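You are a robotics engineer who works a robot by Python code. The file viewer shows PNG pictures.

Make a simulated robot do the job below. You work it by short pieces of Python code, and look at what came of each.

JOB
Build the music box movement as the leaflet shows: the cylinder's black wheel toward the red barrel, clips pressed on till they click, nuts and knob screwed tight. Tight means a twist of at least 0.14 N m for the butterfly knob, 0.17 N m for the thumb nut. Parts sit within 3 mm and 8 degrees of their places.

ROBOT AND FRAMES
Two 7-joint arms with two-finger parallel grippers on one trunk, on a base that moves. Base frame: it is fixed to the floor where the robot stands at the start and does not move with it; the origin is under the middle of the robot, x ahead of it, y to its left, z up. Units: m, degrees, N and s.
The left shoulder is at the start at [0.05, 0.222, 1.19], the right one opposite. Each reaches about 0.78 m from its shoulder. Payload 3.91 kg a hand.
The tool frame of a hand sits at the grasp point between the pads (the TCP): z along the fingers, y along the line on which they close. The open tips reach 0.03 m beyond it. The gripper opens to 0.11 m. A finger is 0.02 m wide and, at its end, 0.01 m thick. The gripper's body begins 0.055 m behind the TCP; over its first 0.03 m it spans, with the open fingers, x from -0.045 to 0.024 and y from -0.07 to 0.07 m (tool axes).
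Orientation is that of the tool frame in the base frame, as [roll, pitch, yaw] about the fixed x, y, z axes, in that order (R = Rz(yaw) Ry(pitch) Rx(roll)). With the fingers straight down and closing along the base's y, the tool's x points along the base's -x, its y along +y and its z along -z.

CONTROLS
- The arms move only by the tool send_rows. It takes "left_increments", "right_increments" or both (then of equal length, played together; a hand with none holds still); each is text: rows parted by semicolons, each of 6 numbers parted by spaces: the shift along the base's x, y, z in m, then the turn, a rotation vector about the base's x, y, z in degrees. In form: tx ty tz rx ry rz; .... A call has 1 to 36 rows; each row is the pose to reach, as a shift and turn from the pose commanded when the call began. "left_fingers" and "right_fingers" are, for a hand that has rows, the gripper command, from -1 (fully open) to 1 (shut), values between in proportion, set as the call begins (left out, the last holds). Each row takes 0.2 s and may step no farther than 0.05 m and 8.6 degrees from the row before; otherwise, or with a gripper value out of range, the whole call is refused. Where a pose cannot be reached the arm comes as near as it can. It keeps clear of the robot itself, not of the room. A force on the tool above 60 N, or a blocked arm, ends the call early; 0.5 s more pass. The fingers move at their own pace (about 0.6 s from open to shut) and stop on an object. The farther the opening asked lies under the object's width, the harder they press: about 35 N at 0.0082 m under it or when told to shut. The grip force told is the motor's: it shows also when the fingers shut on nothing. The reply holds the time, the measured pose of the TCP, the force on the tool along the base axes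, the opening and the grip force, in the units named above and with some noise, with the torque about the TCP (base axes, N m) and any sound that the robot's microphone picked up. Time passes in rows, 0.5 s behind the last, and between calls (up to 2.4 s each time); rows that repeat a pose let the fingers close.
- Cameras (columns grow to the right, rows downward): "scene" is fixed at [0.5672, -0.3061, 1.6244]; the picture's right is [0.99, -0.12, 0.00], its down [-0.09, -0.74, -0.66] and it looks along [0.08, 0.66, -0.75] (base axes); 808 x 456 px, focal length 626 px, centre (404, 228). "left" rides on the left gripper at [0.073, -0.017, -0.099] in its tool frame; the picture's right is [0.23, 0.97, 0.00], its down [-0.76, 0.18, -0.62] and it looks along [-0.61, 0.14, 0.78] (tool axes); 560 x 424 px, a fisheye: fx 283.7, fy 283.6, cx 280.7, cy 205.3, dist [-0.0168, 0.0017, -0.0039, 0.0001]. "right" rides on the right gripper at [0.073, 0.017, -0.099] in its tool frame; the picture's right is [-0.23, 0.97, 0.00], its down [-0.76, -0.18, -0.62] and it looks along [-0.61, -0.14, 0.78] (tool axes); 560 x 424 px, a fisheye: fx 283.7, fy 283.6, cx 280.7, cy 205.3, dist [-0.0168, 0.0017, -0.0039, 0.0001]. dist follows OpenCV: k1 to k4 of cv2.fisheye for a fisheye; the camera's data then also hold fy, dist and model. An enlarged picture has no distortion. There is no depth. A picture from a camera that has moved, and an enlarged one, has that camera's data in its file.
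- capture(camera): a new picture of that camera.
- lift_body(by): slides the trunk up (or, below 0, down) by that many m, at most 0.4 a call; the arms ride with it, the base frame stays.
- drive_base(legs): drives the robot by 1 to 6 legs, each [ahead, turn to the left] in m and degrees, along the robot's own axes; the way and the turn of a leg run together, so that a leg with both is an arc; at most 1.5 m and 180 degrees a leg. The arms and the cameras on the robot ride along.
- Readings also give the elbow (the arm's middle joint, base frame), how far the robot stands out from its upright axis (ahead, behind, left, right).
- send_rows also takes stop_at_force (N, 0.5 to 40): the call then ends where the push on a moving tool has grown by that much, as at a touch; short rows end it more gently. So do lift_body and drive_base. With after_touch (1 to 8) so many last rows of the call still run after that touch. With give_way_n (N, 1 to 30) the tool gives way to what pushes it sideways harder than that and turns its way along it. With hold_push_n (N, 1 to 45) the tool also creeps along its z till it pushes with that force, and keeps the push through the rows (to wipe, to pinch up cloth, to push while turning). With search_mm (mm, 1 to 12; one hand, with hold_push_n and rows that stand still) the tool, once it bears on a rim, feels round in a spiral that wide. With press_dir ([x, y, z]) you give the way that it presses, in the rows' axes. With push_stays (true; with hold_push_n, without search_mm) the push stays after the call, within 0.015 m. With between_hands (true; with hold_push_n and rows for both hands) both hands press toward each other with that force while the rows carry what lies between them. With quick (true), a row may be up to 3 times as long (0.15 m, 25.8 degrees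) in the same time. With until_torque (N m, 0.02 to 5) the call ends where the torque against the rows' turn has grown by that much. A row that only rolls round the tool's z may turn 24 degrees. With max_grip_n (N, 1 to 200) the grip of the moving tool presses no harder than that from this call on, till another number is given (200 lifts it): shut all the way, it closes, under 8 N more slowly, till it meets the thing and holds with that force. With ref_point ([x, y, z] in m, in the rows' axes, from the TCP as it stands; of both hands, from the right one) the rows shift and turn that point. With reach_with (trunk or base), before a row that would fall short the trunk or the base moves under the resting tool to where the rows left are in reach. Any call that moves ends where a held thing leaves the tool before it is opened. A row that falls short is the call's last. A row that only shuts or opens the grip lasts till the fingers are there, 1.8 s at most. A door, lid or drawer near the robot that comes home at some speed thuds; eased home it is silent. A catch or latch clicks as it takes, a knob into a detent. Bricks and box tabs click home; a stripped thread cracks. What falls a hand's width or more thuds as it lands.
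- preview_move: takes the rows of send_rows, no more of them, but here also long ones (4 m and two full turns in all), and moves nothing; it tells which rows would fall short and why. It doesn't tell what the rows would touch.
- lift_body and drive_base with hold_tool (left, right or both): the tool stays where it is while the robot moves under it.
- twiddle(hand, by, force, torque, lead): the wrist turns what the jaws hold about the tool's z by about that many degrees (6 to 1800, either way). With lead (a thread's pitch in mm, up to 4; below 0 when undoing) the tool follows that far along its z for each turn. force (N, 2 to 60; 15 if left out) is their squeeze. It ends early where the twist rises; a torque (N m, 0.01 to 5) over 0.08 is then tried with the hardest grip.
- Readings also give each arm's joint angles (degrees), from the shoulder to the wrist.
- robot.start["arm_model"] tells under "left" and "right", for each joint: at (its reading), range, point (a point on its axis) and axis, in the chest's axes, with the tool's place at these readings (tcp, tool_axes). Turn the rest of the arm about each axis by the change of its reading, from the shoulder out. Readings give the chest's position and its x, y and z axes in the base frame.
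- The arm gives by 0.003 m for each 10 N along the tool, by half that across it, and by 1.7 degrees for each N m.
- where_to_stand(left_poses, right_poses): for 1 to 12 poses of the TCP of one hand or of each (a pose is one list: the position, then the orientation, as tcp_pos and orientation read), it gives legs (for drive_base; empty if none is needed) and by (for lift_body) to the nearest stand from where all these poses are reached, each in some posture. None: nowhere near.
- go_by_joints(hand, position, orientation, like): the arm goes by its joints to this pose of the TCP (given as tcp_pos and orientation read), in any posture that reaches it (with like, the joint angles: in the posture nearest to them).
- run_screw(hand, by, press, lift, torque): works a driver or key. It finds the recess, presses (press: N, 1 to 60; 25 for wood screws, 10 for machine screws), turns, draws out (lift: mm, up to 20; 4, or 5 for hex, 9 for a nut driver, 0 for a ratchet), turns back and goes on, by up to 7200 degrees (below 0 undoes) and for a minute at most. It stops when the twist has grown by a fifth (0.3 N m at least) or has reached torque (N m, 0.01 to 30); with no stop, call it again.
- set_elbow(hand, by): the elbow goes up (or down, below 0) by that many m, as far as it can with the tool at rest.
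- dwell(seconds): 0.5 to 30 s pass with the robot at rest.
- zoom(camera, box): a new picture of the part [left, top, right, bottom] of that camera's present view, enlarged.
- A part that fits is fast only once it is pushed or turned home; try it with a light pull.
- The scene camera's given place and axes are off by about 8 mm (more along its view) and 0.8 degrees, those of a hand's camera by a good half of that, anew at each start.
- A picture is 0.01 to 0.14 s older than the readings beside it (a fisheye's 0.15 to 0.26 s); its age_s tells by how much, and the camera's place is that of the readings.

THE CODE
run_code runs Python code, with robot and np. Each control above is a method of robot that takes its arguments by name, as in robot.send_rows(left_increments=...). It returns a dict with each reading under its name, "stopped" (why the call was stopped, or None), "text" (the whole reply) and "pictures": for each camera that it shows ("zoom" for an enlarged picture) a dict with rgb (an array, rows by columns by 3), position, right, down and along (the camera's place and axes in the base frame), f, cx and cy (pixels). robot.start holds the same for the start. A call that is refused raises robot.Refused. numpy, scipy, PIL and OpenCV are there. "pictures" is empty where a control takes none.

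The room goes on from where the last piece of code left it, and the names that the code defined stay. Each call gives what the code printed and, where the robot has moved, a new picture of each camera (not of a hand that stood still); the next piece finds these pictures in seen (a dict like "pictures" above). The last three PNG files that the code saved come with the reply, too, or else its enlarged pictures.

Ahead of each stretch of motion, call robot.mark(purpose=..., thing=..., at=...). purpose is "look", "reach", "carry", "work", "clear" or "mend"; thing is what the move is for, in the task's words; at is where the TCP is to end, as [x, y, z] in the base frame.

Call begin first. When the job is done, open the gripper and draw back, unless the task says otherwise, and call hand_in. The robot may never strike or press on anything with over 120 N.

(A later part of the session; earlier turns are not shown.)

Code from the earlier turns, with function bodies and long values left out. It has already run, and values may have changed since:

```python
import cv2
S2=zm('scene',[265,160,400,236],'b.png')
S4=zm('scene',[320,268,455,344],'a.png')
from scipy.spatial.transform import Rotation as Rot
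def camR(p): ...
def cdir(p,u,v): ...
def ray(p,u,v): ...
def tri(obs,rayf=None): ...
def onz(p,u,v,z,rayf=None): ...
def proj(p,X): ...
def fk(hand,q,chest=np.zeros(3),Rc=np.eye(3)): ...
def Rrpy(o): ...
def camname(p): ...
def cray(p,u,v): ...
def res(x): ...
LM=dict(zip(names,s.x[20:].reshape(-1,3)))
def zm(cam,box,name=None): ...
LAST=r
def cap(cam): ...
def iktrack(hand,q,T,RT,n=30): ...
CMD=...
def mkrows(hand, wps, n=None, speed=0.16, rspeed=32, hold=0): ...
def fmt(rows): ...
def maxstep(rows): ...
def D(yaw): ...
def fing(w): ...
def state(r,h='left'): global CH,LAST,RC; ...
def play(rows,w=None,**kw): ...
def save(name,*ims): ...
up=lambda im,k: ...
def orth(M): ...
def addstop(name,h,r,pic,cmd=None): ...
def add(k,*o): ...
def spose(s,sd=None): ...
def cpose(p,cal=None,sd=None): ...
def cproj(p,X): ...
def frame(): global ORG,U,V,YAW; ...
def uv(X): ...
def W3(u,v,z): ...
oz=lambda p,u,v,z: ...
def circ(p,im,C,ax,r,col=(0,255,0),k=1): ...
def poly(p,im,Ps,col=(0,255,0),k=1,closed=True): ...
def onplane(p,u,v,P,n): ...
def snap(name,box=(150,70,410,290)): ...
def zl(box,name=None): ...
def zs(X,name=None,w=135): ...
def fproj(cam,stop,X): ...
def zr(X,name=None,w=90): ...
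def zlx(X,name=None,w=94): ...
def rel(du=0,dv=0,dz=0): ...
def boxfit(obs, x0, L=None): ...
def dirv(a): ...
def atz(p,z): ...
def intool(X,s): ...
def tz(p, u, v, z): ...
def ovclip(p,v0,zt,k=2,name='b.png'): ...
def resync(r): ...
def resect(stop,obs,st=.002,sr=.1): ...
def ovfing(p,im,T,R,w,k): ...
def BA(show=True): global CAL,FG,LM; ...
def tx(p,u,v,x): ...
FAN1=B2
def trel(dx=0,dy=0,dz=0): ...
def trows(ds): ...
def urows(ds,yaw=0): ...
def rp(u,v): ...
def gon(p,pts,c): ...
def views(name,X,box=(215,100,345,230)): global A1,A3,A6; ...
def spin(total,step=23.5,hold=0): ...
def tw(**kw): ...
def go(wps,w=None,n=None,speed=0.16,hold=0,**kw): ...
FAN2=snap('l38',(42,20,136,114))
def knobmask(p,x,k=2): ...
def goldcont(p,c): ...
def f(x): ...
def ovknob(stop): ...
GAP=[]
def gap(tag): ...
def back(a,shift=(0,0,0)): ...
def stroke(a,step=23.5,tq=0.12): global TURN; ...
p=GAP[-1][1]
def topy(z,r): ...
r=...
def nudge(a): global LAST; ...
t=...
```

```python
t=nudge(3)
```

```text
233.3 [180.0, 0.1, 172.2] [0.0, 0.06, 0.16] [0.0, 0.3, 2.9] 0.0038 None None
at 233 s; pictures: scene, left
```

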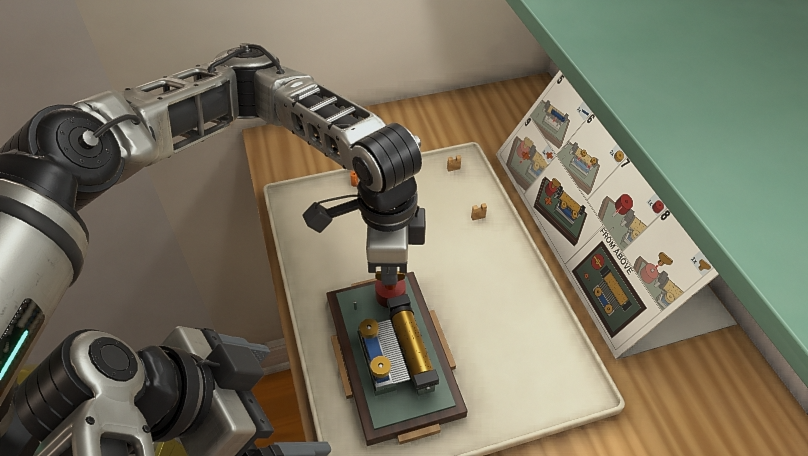

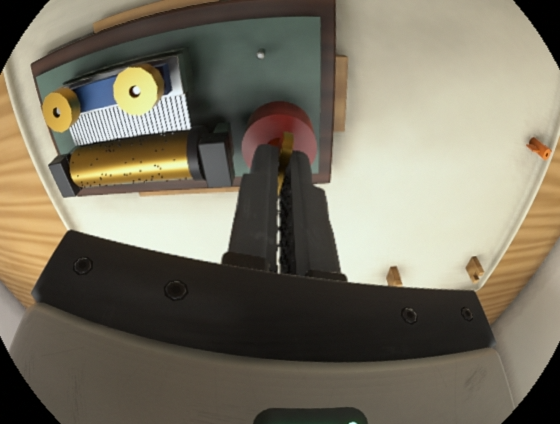

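```python
for i in range(3):
    t=nudge(6)
    if t>=0.215 or t<0.1 or LAST.get('heard'): break
```

```text
234.0 [180.0, 0.2, 166.2] [0.04, 0.03, 0.24] [-0.6, -0.2, 4.4] 0.0038 None None
at 234 s; pictures: scene, left
```

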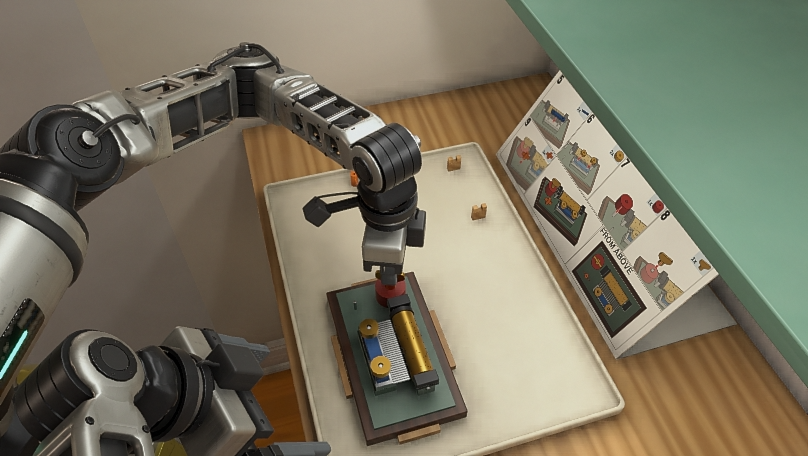

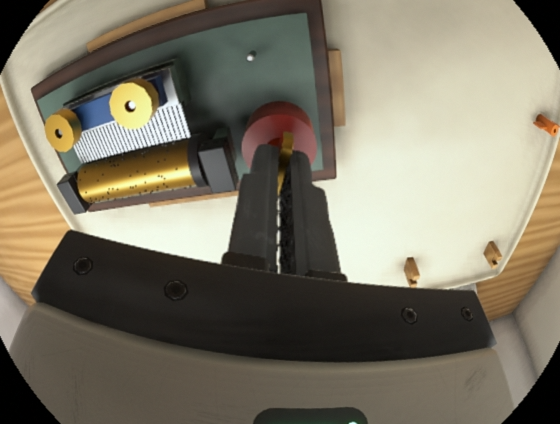

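```python
add('fan',(FAN2,303,350.5));BA(False);print(LM['fan'])
w1,e1=tri([(FAN1,210,202),(FAN2,294,210),(S2,515,62)],cray);w2,e2=tri([(FAN1,124,448),(FAN2,363,456),(S2,552,141)],cray)
print(w1,w2,e1,e2,(w1+w2)/2);yf=np.degrees(np.arctan2(*(w1-w2)[1::-1]));print(yf)
z=(w1[2]+w2[2])/2
for p,a,b in [(FAN1,(210,202),(124,448)),(FAN2,(294,210),(363,456)),(S2,(515,62),(552,141))]:
    d=oz(p,*a,z)-oz(p,*b,z);print(np.degrees(np.arctan2(d[1],d[0])))
G=atz(LM['fan'],909.5);print(iktrack('left',LAST['left_joint angles'],G,D(yf)))
```

```text
cost 56.140681819523095 203 []
{'scene': array([  0. ,   5.1,  -1.1, -15.2,   8.8,   2.2]), 'left': array([-0.3,  0.4,  5.5,  2.9,  6.2, -6.2]), 'right': array([ 2.5, -2.5,  1.1,  3.3, -2.7, -7.9])} [0.0097 0.001  0.0271] 99.53071627153892
[0.5824 0.4319 0.8942]
[0.5785 0.4482 0.888 ] [0.5863 0.4156 0.888 ] [np.float64(0.44), np.float64(0.26), np.float64(0.43)] [np.float64(0.18), np.float64(0.09), np.float64(0.17)] [0.5824 0.4319 0.888 ]
103.4688046492095
103.09654391269514
103.78892094148331
103.68179303996601
(array([ 23.9833, 107.1717, -57.1716, 102.9438, 100.2922, -55.9081, -64.2293]), array([0.3432, 0.464 , 1.2579]), np.float64(1.8711540234249968e-14))
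at 234 s; pictures: none, as the robot has not moved
```

```python
yf=103.5
robot.mark(purpose='clear',thing='butterfly knob',at=atz(LM['arbor'],985).tolist())
r=play(np.zeros((1,6)),w=0.024);resync(r);CMD['left'][1]=Rrpy(r['left_orientation'])
wps=[(rel(0,0,22),166),(W3(0,210,984),135),(atz(G-V*.004,955),yf),(G,yf)]
pv=robot.preview_move(left_increments=fmt(mkrows('left',[(p,D(y)) for p,y in wps])))['text'];print(pv)
if pv.startswith('every'):
    robot.mark(purpose='reach',thing='orange fan',at=G.tolist())
    r=go(wps,hold=2)
    A1=snap('l49',(225,115,335,225));A6=zr(atz(LM['arbor'],925));save('a.png',A1['rgb'],A6['rgb']);A3=zs(LM['fan'],'b.png');print(spose('l49')[0],G,intool(LM['fan'],'l49'),cproj(A1,LM['fan']))
```

```text
t 234.9 cmd [0.6143 0.1854 0.9626] tcp [0.6148, 0.1855, 0.9629] fk [0.6143 0.1842 0.9621] [180.0, 0.2, 166.3]
left_contact_force: [-0.4, 0.5, -1.0] | left_mean force: [-0.14, 0.02, -0.06] | left_torque: [0.01, -0.02, 0.0] | left_width: 0.0239 | left_grasp_force: 0.0 | left_joint angles: [39.6, 66.4, -38.6, 120.6, 75.9, -101.8, 44.7] | left_elbow: [0.4503, 0.4137, 1.0991] | left joints allow a turn about the tool's z of: [210.0, -130.0] | stands out: [0.41, 0.293, 0.562, 0.34] | chest position: [0.1877, -0.0243, 1.1879]
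every row is in reach
t 238.3 cmd [0.5824 0.4319 0.9095] tcp [0.582, 0.4314, 0.9077] fk [0.5814 0.4308 0.9072] [179.7, 0.1, 103.2]
left_contact_force: [0.7, 0.1, -0.1] | left_mean force: [0.48, 0.0, -0.41] | left_torque: [0.0, -0.04, 0.04] | left_width: 0.0239 | left_grasp_force: 0.0 | left_joint angles: [28.5, 106.4, -60.7, 103.3, 98.6, -56.7, -63.8] | left_elbow: [0.3395, 0.4681, 1.2541] | left joints allow a turn about the tool's z of: [100.0, -240.0] | stands out: [0.406, 0.293, 0.621, 0.34] | chest position: [0.1877, -0.0244, 1.1879]
l49 [0.5816 0.4311 0.9078] [179.7493   0.0841 103.2417] [[0.4, 0.3, -0.1], [-0.2, -0.2, -0.6], [-0.1, 0.2, 1.3]] [[-0.0, -0.05, -0.04], [0.01, 0.01, 0.01], [-0.01, 0.04, 0.03]]
[0.5816 0.4311 0.9078] [0.5824 0.4319 0.9095] [ 0.65  0.91 13.65] [288.6414 335.755 ]
at 238 s; pictures: scene, left, a.png, b.png
```

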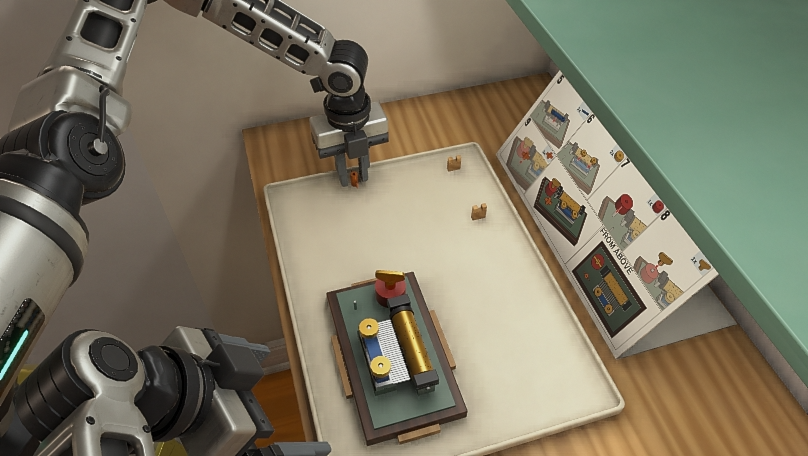

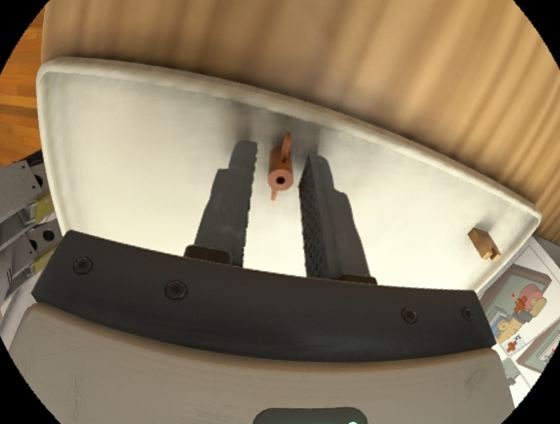

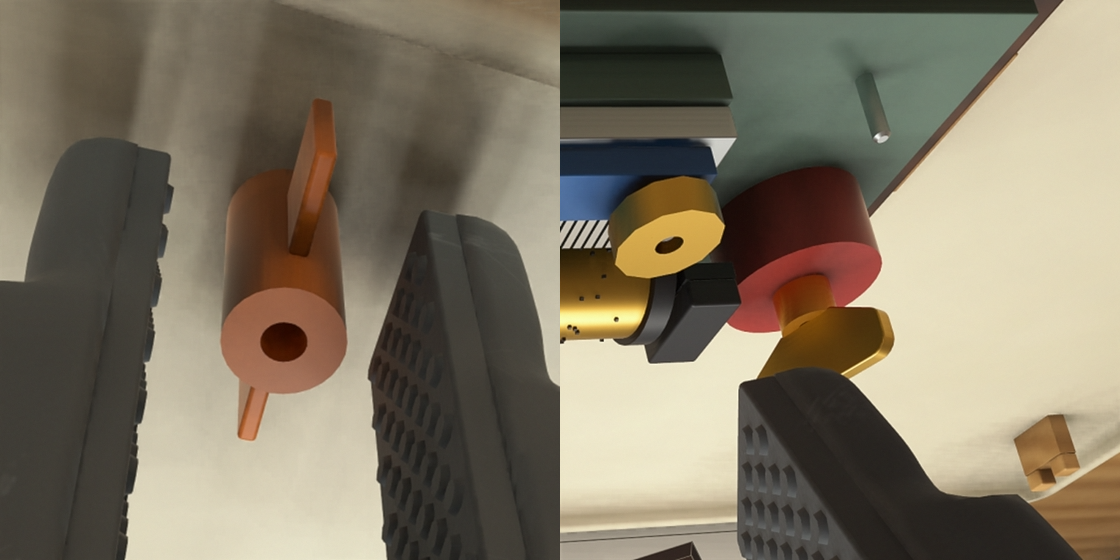

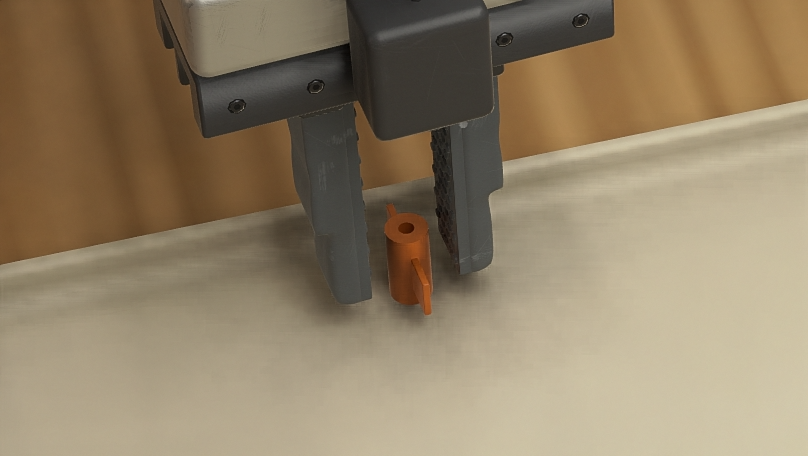

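```python
print(tz(A1,284,342,13.6));resync(LAST)
r=play(np.zeros((1,6)),w=0,max_grip_n=20)
Gc=atz(LM['pin'],952)
robot.mark(purpose='carry',thing='orange fan',at=atz(Gc,930.5).tolist())
r=go([(trel(-2,0,38),yf),(W3(-48,190,966),101),(atz(Gc,964),YAW),(Gc,YAW)],hold=3)
views('l50',LM['pin'],(225,115,335,225));B1=zlx(LM['pl1']);B2=zlx(LM['pl2']);save('c.png',B1['rgb'],B2['rgb'])
def ovfan(stop,dz=13.6):
    zt=uv(spose(stop)[0])[2]-dz;ims=[]
    for p in (A1,A6,A3):
        k=2 if p is A1 else 4;im=cv2.convertScaleAbs(up(p['rgb'],k),alpha=1.4)
        for z,rr in [(zt,.006),(zt,.0023),(zt-24,.006),(892.7,.002)]: circ(p,im,atz(LM['pin'],z),[0,0,1],rr,(0,255,255),k)
        c=(k*cproj(p,atz(LM['pin'],zt-20))).astype(int);ims.append(im[max(0,c[1]-420):c[1]+380,max(0,c[0]-250):c[0]+250])
    save('b.png',*ims);X=atz(LM['pin'],zt);print(cproj(A1,X),cproj(A3,X))
ovfan('l50');print(cproj(B1,LM['pl1']),cproj(B2,LM['pl2']))
```

```text
[-0.11  0.65 13.6 ]
t 239.6 cmd [0.5817 0.4311 0.9075] tcp [0.582, 0.4318, 0.9076] fk [0.5812 0.4312 0.907 ] [179.9, 0.1, 103.3]
left_contact_force: [0.8, -0.1, -0.1] | left_mean force: [-0.23, -0.06, 0.11] | left_torque: [-0.01, 0.05, 0.01] | left_width: 0.0116 | left_grasp_force: 16.3 | left_joint angles: [28.4, 106.3, -60.6, 103.2, 98.5, -56.9, -63.8] | left_elbow: [0.342, 0.4661, 1.2531] | left joints allow a turn about the tool's z of: [100.0, -240.0] | stands out: [0.406, 0.293, 0.621, 0.34] | chest position: [0.1876, -0.0244, 1.1879]
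t 243.1 cmd [0.5651 0.1696 0.952 ] tcp [0.5663, 0.1722, 0.9532] fk [0.5656 0.1707 0.9516] [179.9, -0.2, 99.2]
left_contact_force: [-0.7, 0.3, 0.7] | left_mean force: [0.33, -0.07, -0.18] | left_torque: [0.01, 0.01, -0.01] | left_width: 0.0115 | left_grasp_force: 17.1 | left_joint angles: [35.3, 69.2, -39.7, 131.1, 75.4, -99.4, -13.9] | left_elbow: [0.4387, 0.4243, 1.1019] | left joints allow a turn about the tool's z of: [160.0, -190.0] | stands out: [0.406, 0.293, 0.566, 0.34] | chest position: [0.1877, -0.0243, 1.188]
l50 [0.5658 0.1714 0.9526] [179.914   -0.2693  99.2166] [[0.5, 0.8, 0.6], [-0.2, -0.7, -1.0], [-0.1, 0.6, 1.4]] [[-0.07, -0.02, -0.02], [0.04, 0.03, -0.02], [-0.02, -0.03, 0.05]]
tcp [-53.   86.7 952.6] target in tool [-1.86 -1.07 41.7 ]
[262.91   352.4143] [394.9733 157.0281]
[294.4494 311.6525] [236.3359 313.8328]
at 243 s; pictures: scene, left, a.png, c.png, b.png
```

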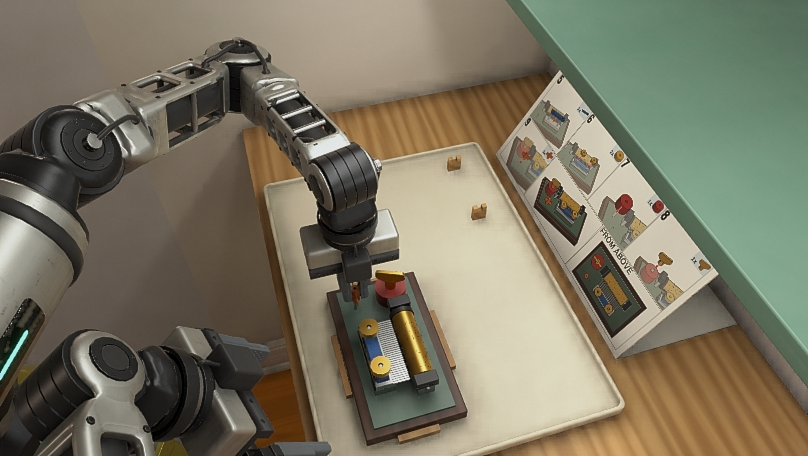

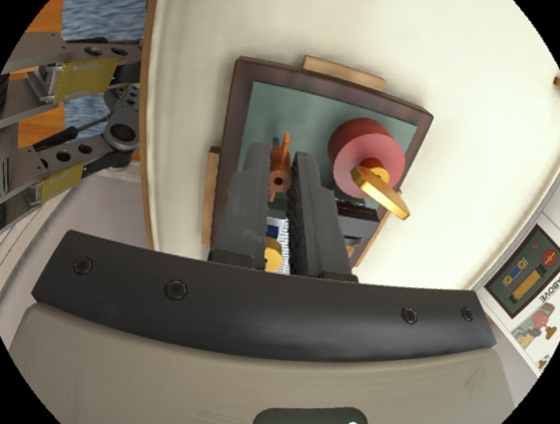

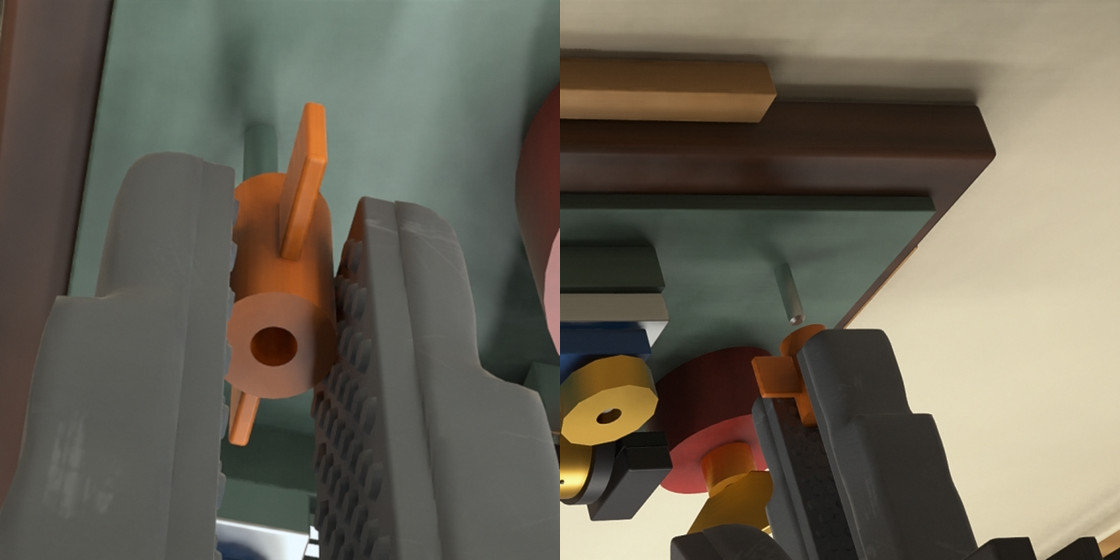

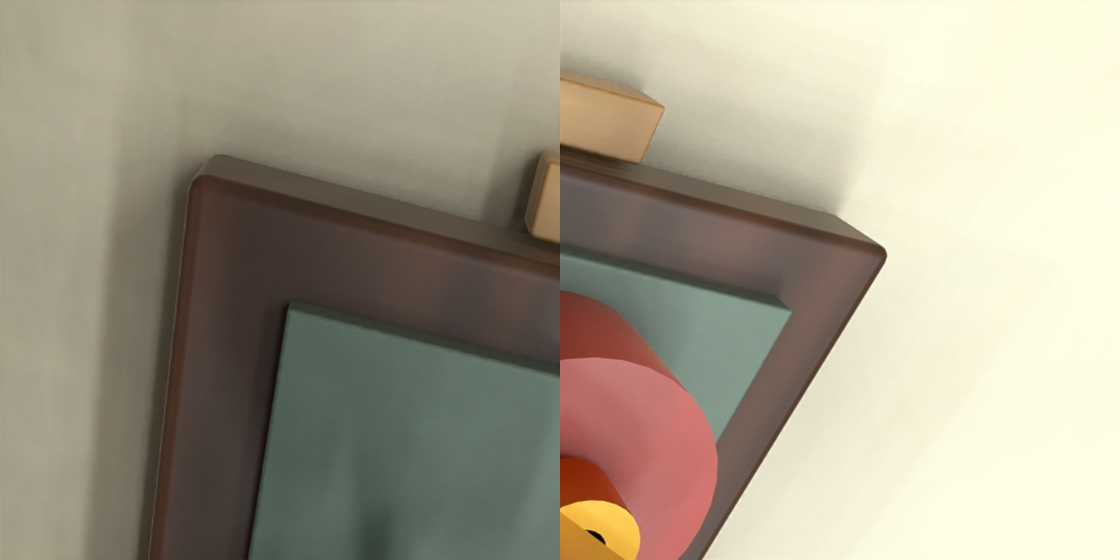

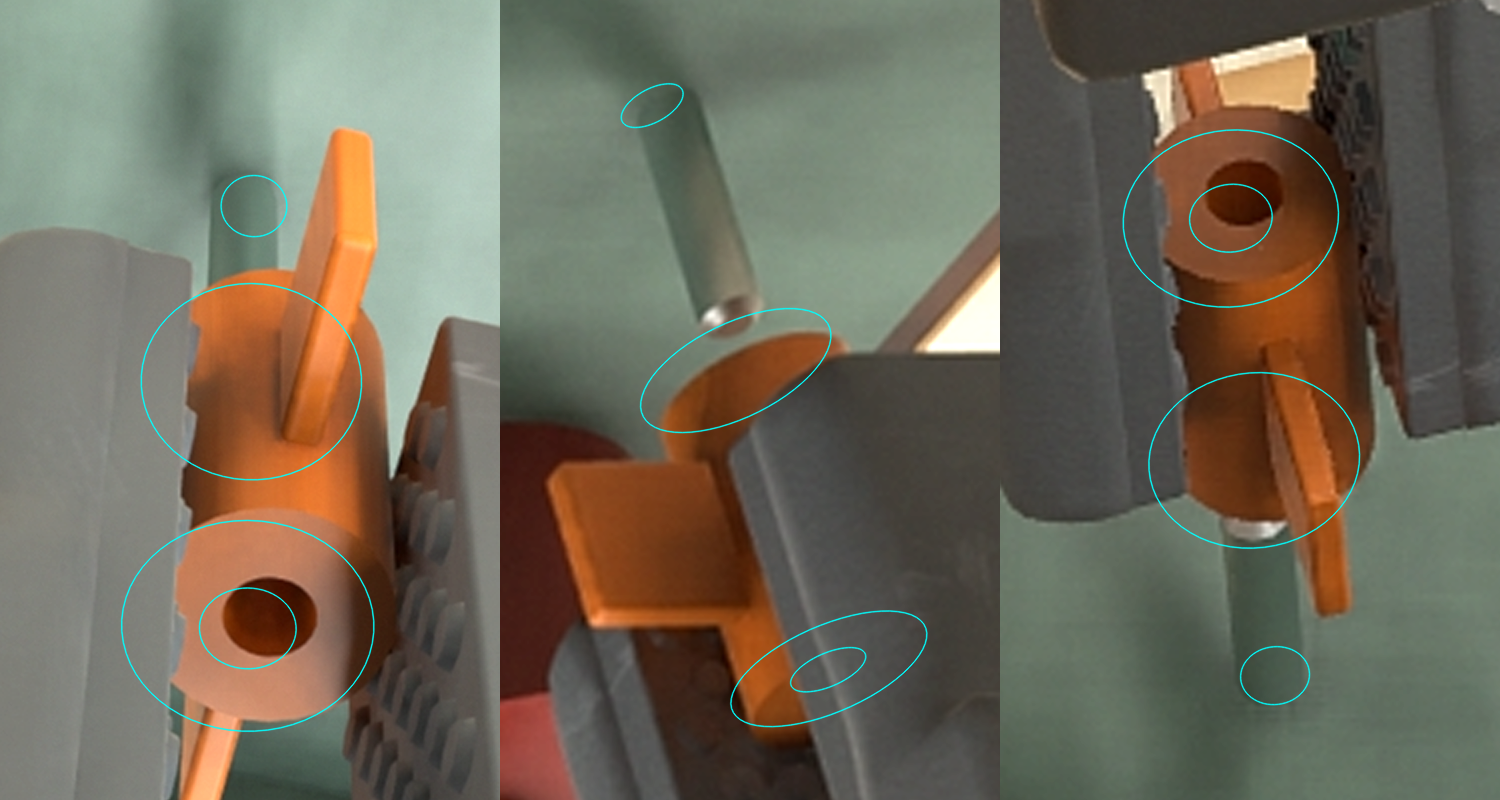

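```python
S4n=zm('scene',[320,268,455,344],'a.png')
def shiftat(a,b,u,v,h=22):
    ga=cv2.cvtColor(a['rgb'],cv2.COLOR_RGB2LAB)[...,1].astype(np.float32);gb=cv2.cvtColor(b['rgb'],cv2.COLOR_RGB2LAB)[...,1].astype(np.float32)
    M=np.float32([[1,0,u-h],[0,1,v-h]]);_,M=cv2.findTransformECC(ga[v-h:v+h,u-h:u+h].copy(),gb,M,cv2.MOTION_TRANSLATION);return M[:,2]-[u-h,v-h]
sh=shiftat(S4,S4n,99,152);sh2=shiftat(S4,S4n,45,150);dP=oz(S4,99+sh[0],152+sh[1],.8927)-oz(S4,99,152,.8927);print(sh,sh2,dP*1000)
PIN=LM['pin']+dP
resect('l50',[(B1,288,307,LM['pl1']+dP),(B2,232,311,LM['pl2']+dP),(A1,260.5,139,atz(PIN,892.7))],st=.001,sr=.05)
c3=(4*cproj(A3,atz(LM['pin'],952.6-13.6-20))).astype(int)
E,e=tri([(A1,273.7,346.3),(A3,(c3[0]-250+244)/4,(max(0,c3[1]-420)+193)/4)],cray);print(uv(E),e,intool(E,'l50'),uv(PIN),intool(PIN,'l50'))
```

```text
[-0.589   0.5773] [-1.0431  0.744 ] [-0.1465 -0.1467  0.    ]
resect [ 0.6 -0.2  0.   0.1 -0.1  0. ] res [ 0.   0.8  0.4  0.1 -0.3 -0.9] tcp [-52.4  86.4 952.6]
[-52.8  86.1 939.7] [np.float64(0.15), np.float64(0.15)] [-0.37 -0.44 12.94] [-54.1  85.  910.9] [-1.63 -1.84 41.71]
at 243 s; pictures: a.png
```

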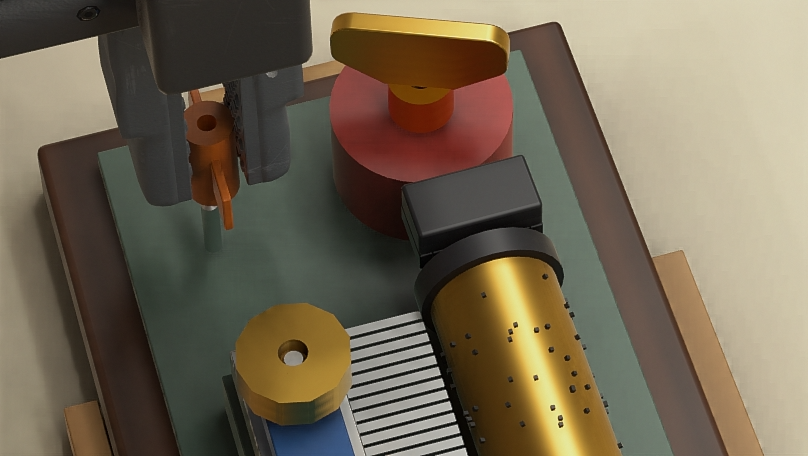

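```python
LM['pin']=PIN-U*.0002
r=play(urows([(-1.2,-1.0,-z) for z in (1.5,3.2,3.2,3.2)]))
views('l51',LM['pin'],(225,115,335,225));ovfan('l51',13.1)
```

```text
t 244.4 cmd [0.5641 0.1684 0.9488] tcp [0.5664, 0.1689, 0.9492] fk [0.5648 0.1693 0.9493] [-180.0, -0.2, 99.2]
left_contact_force: [-0.8, 1.0, 0.3] | left_mean force: [0.21, 0.15, -0.12] | left_torque: [0.01, -0.01, 0.01] | left_width: 0.0115 | left_grasp_force: 17.1 | left_joint angles: [35.1, 68.9, -40.0, 131.2, 74.9, -99.3, -13.6] | left_elbow: [0.4382, 0.4242, 1.1001] | left joints allow a turn about the tool's z of: [160.0, -190.0] | stands out: [0.406, 0.293, 0.566, 0.34] | chest position: [0.1877, -0.0243, 1.188]
l51 [0.5653 0.1693 0.9494] [179.9511  -0.2982  99.2149] [[1.1, -0.4, -0.2], [-0.5, -0.0, -0.1], [-0.0, 0.5, 0.4]] [[-0.1, 0.03, -0.01], [0.04, -0.02, 0.01], [0.02, 0.01, -0.0]]
tcp [-53.8  84.8 949.4] target in tool [-0.02 -0.57 38.51]
[272.2556 340.6069] [400.0694 164.7783]
at 244 s; pictures: scene, a.png, b.png
```

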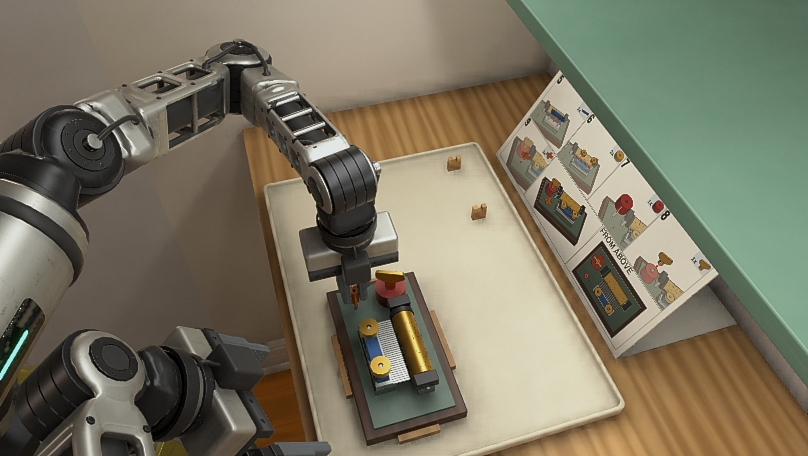

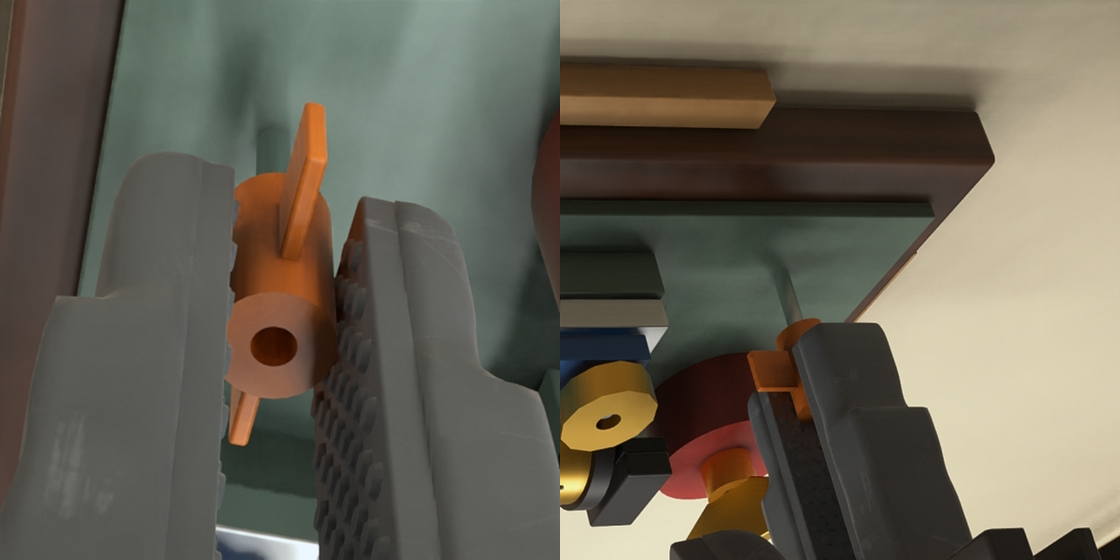

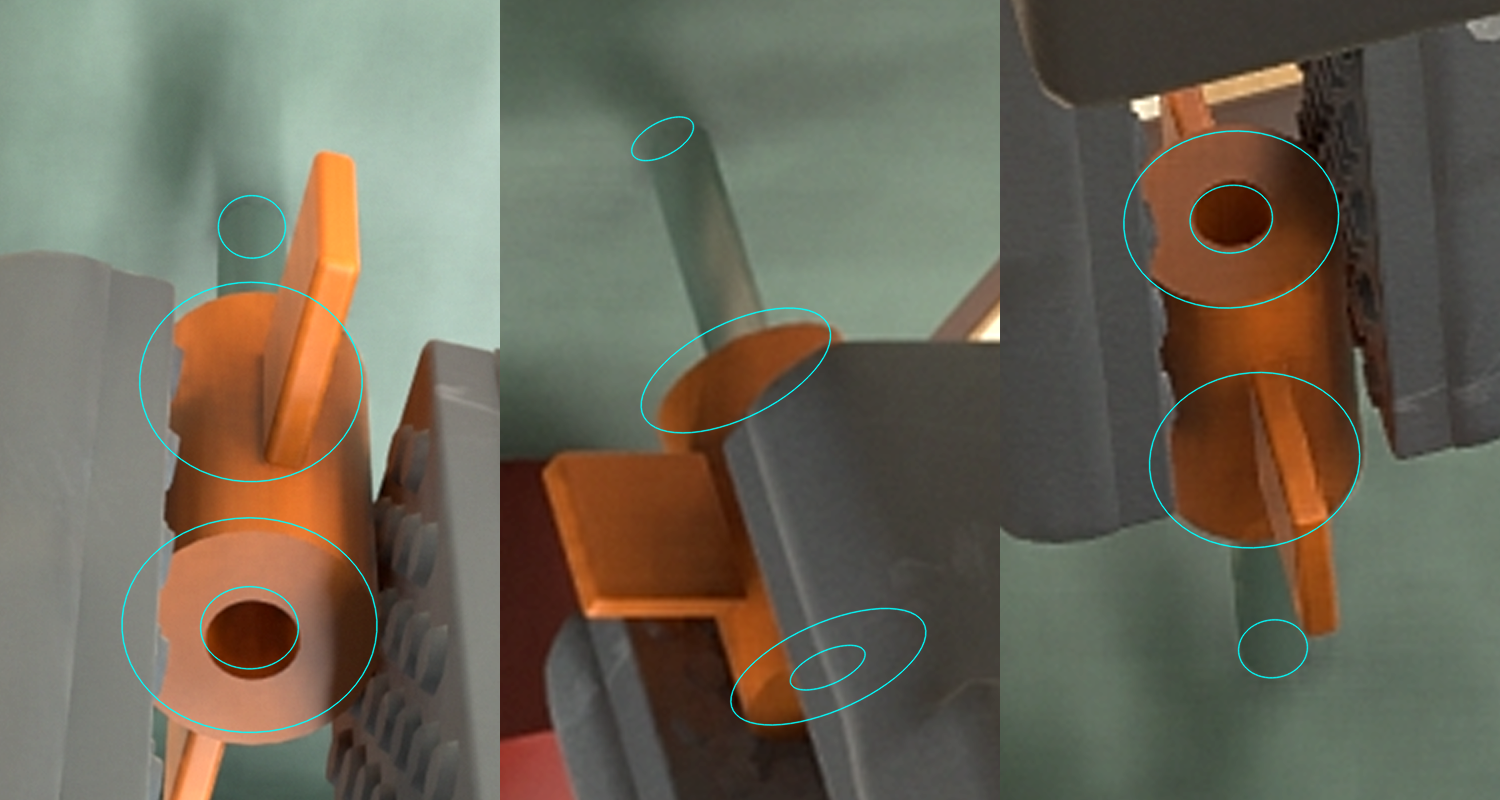

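```python
r=play(urows([(-.15,0,-z) for z in (1.5,3,5,8,12,16,19,21,22,22)]),stop_at_force=5)
views('l52',LM['pin'],(225,115,335,225));ovfan('l52',12.6)
```

```text
STOPPED stopped in row 9 (left hand): the force on the tool changed by as much as was asked; the commanded pose now lies on the row's line, as far along as the tool got
t 246.8 cmd [0.565  0.1692 0.9299] tcp [0.5655, 0.1697, 0.9305] fk [0.5645 0.1687 0.9294] [179.9, -0.1, 99.2]
left_contact_force: [0.0, -0.4, 0.8] | left_torque: [0.02, -0.01, -0.03] | left_width: 0.0111 | left_grasp_force: 20.6 | left_joint angles: [32.5, 68.7, -41.5, 130.3, 71.8, -96.3, -14.2] | left_elbow: [0.4333, 0.4241, 1.0942] | left joints allow a turn about the tool's z of: [160.0, -190.0] | stands out: [0.406, 0.293, 0.565, 0.34] | chest position: [0.1877, -0.0243, 1.188] | stopped in row 9 (left hand): the force on the tool changed by as much as was asked; the commanded pose now lies on the row's line, as far along as the tool got
l52 [0.5649 0.1691 0.9298] [179.9554  -0.1379  99.291 ] [[0.6, 0.6, 0.7], [-0.4, -0.4, -0.5], [0.1, 0.2, 0.3]] [[-0.03, -0.06, -0.09], [-0.04, 0.04, 0.03], [0.11, -0.03, 0.04]]
tcp [-54.2  84.6 929.8] target in tool [ 0.25 -0.12 18.96]
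[277.1336 342.7627] [404.7394 212.8728]
at 247 s; pictures: scene, left, a.png, b.png
```

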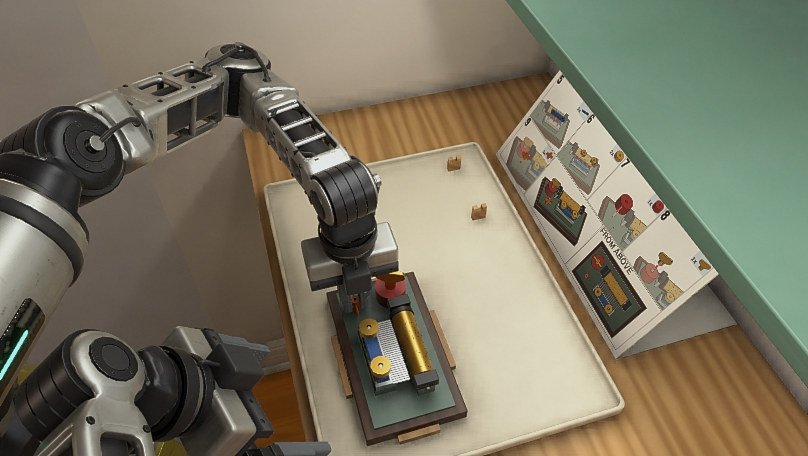

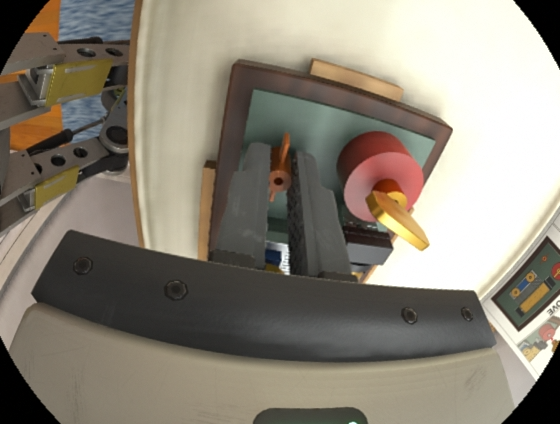

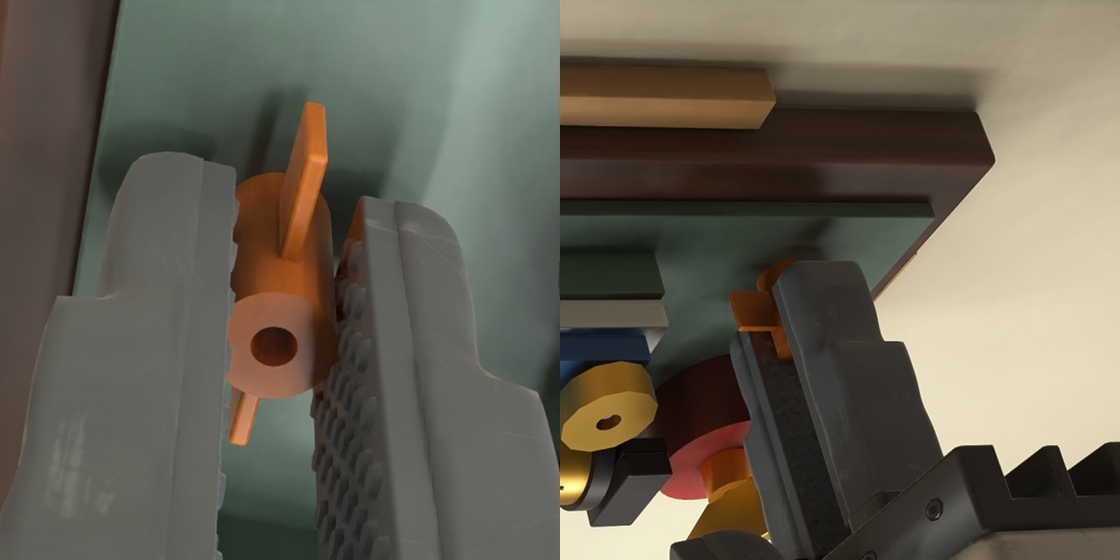

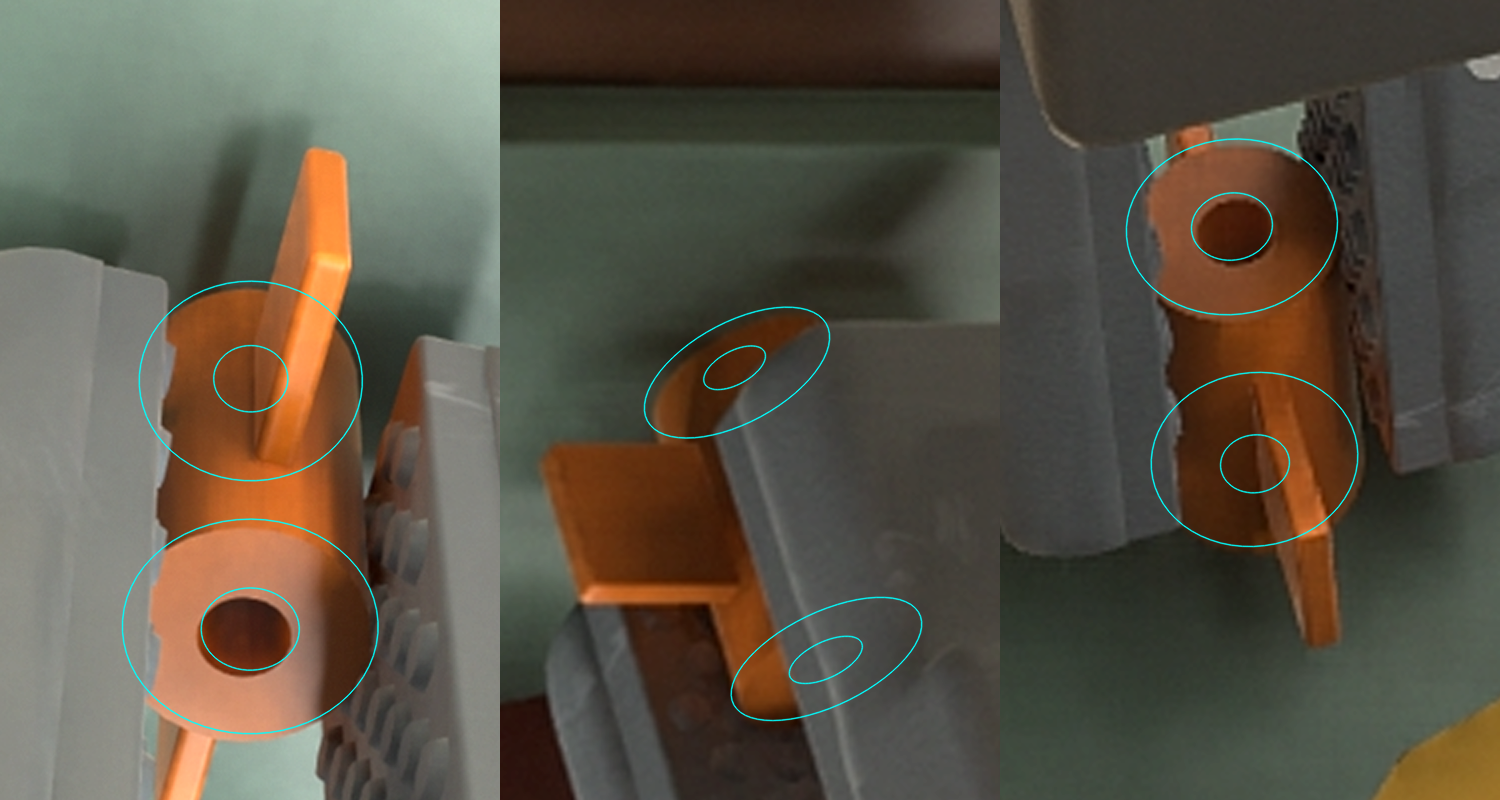

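```python
E=np.array([0.58,0.30,1.02])
robot.mark(purpose='clear',thing='orange fan',at=E.tolist())
r=play(np.zeros((1,6)),w=0.021,max_grip_n=200)
r=go([(rel(0,0,28),YAW),(rel(-2,12,60),YAW),(E,YAW)],hold=1)
FA=zs(W3(-20,70,920),'a.png');FB=zs(W3(-22,-15,920),'b.png');Ra=zr(W3(-35,-15,920),w=95);Rb=zr(W3(-30,75,920));save('c.png',Rb['rgb'][::-1,::-1],Ra['rgb'][::-1,::-1])
```

```text
t 247.3 cmd [0.565  0.1692 0.9299] tcp [0.5653, 0.1689, 0.9304] fk [0.5641 0.1678 0.9294] [180.0, -0.1, 99.3]
left_contact_force: [0.0, -0.5, -0.5] | left_mean force: [0.04, 0.32, 0.51] | left_torque: [0.0, -0.03, 0.01] | left_width: 0.0211 | left_grasp_force: 0.1 | left_joint angles: [32.6, 68.5, -41.6, 130.4, 71.7, -96.5, -14.1] | left_elbow: [0.4335, 0.4209, 1.0961] | left joints allow a turn about the tool's z of: [160.0, -190.0] | stands out: [0.406, 0.293, 0.565, 0.34] | chest position: [0.1877, -0.0243, 1.188]
t 249.3 cmd [0.58 0.3  1.02] tcp [0.5786, 0.3024, 1.0208] fk [0.5789 0.3    1.0205] [180.0, 0.0, 99.2]
left_contact_force: [-0.3, 0.0, -0.2] | left_torque: [0.01, 0.0, -0.01] | left_width: 0.0211 | left_grasp_force: 0.2 | left_joint angles: [33.8, 103.1, -36.0, 123.3, 98.3, -82.8, -41.3] | left_elbow: [0.3481, 0.4644, 1.2454] | left joints allow a turn about the tool's z of: [130.0, -240.0] | stands out: [0.406, 0.293, 0.58, 0.34] | chest position: [0.1877, -0.0243, 1.188]
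at 249 s; pictures: scene, left, a.png, b.png, c.png
```

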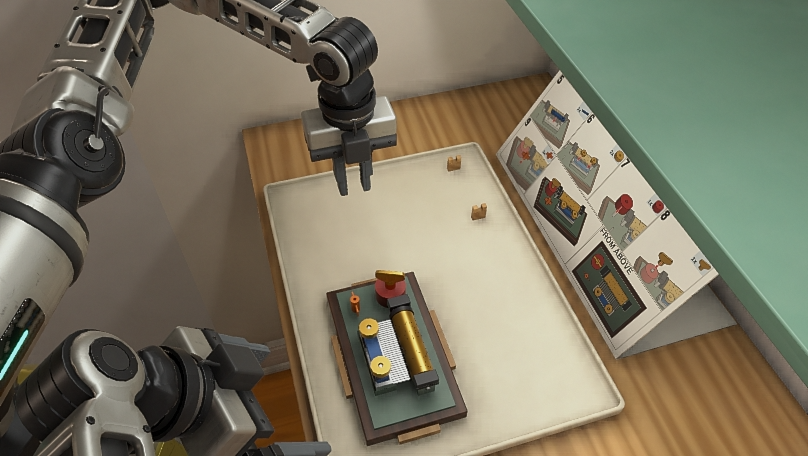

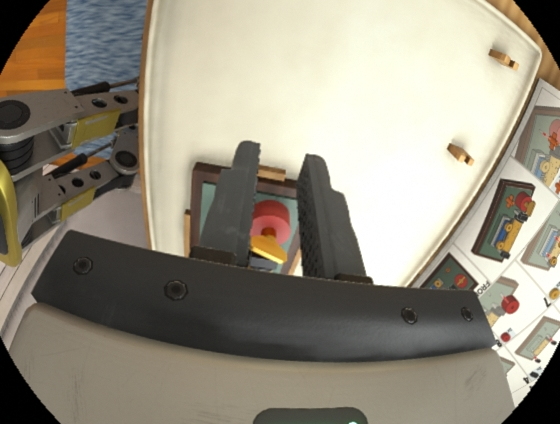

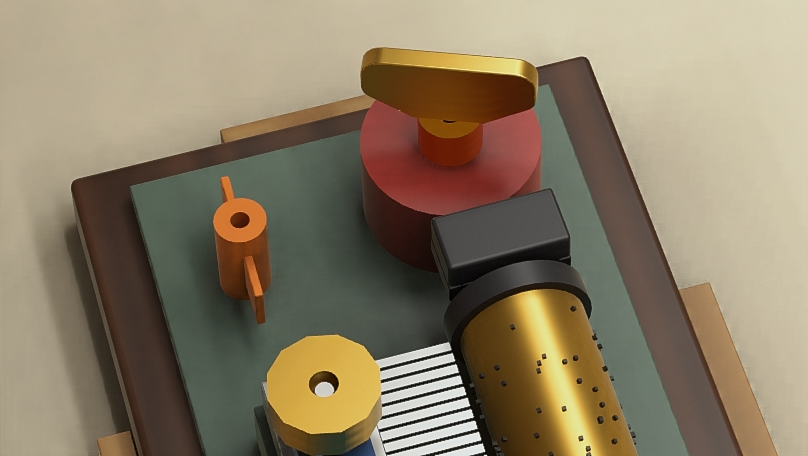

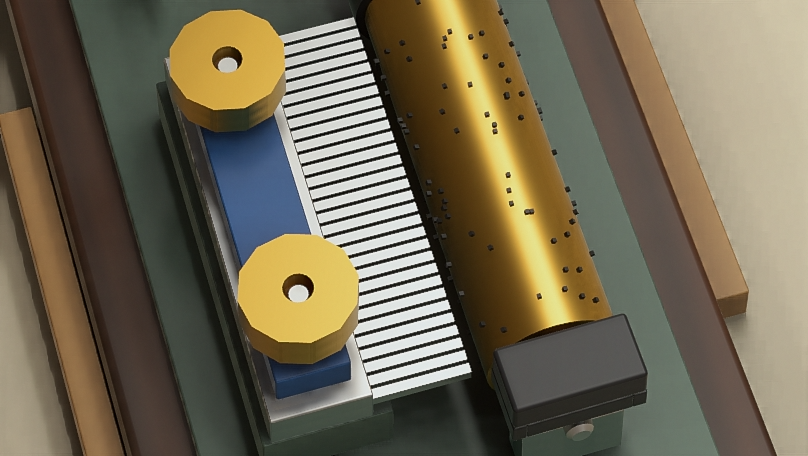

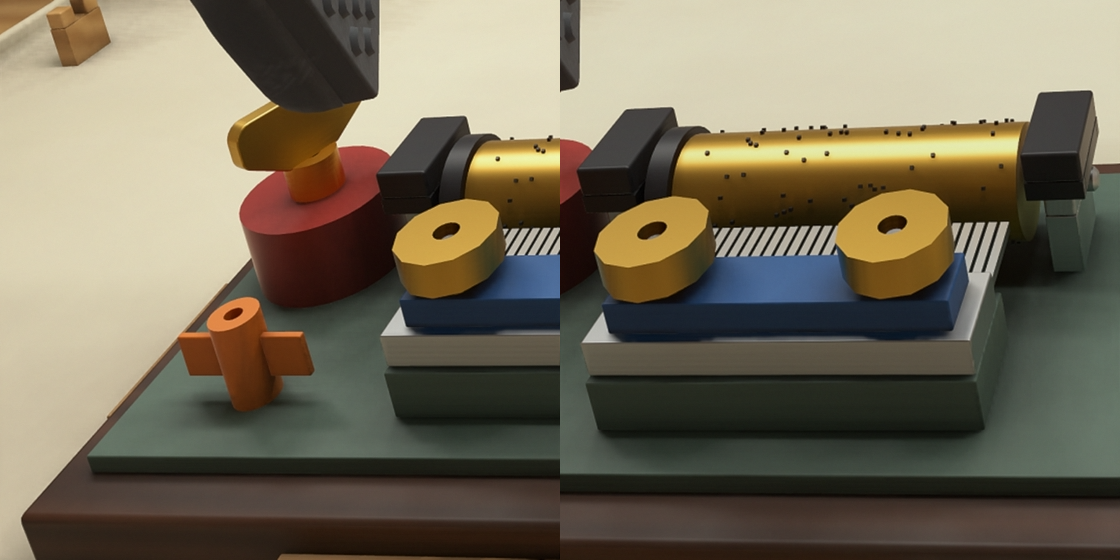

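```python
print('axle end (nominal v -65)',uv(oz(FB,581,433,.9141)))
print('nut tops',uv(onplane(FB,227,59.5,LM['studA'],V)),uv(onplane(FB,297.5,288,LM['studB'],V)))
print('fan top (nominal 916.7)',uv(onplane(FA,240,219.5,LM['pin'],V)))
d=oz(FA,225,178,.9105)-oz(FA,259,295,.9105);print('fan wing vs plate',np.degrees(np.arctan2(d[1],d[0]))-YAW)
for nm,p,pts in [('clipA',FA,[(432,219),(552,189),(570,234),(449,266)]),('clipB',FB,[(494,349),(625,314),(647,372),(515,408)])]:
    P=np.array([uv(oz(p,u,v,.9288)) for u,v in pts]);e=P[1]+P[2]-P[0]-P[3];print(nm,P.mean(0),np.degrees(np.arctan2(e[1],e[0])))
```

```text
axle end (nominal v -65) [ -0.  -66.8 914.1]
nut tops [-49.2  26.1 935.6] [-49.2 -30.  935.8]
fan top (nominal 916.7) [-54.1  85.  916.8]
fan wing vs plate -0.4453459447101551
clipA [ -0.025  58.275 928.8  ] 0.5088301353361883
clipB [  0.125 -57.85  928.8  ] -0.4114527439917364
at 249 s; pictures: none, as the robot has not moved
```

Request:
hand_in()

```text
Handed in.
```

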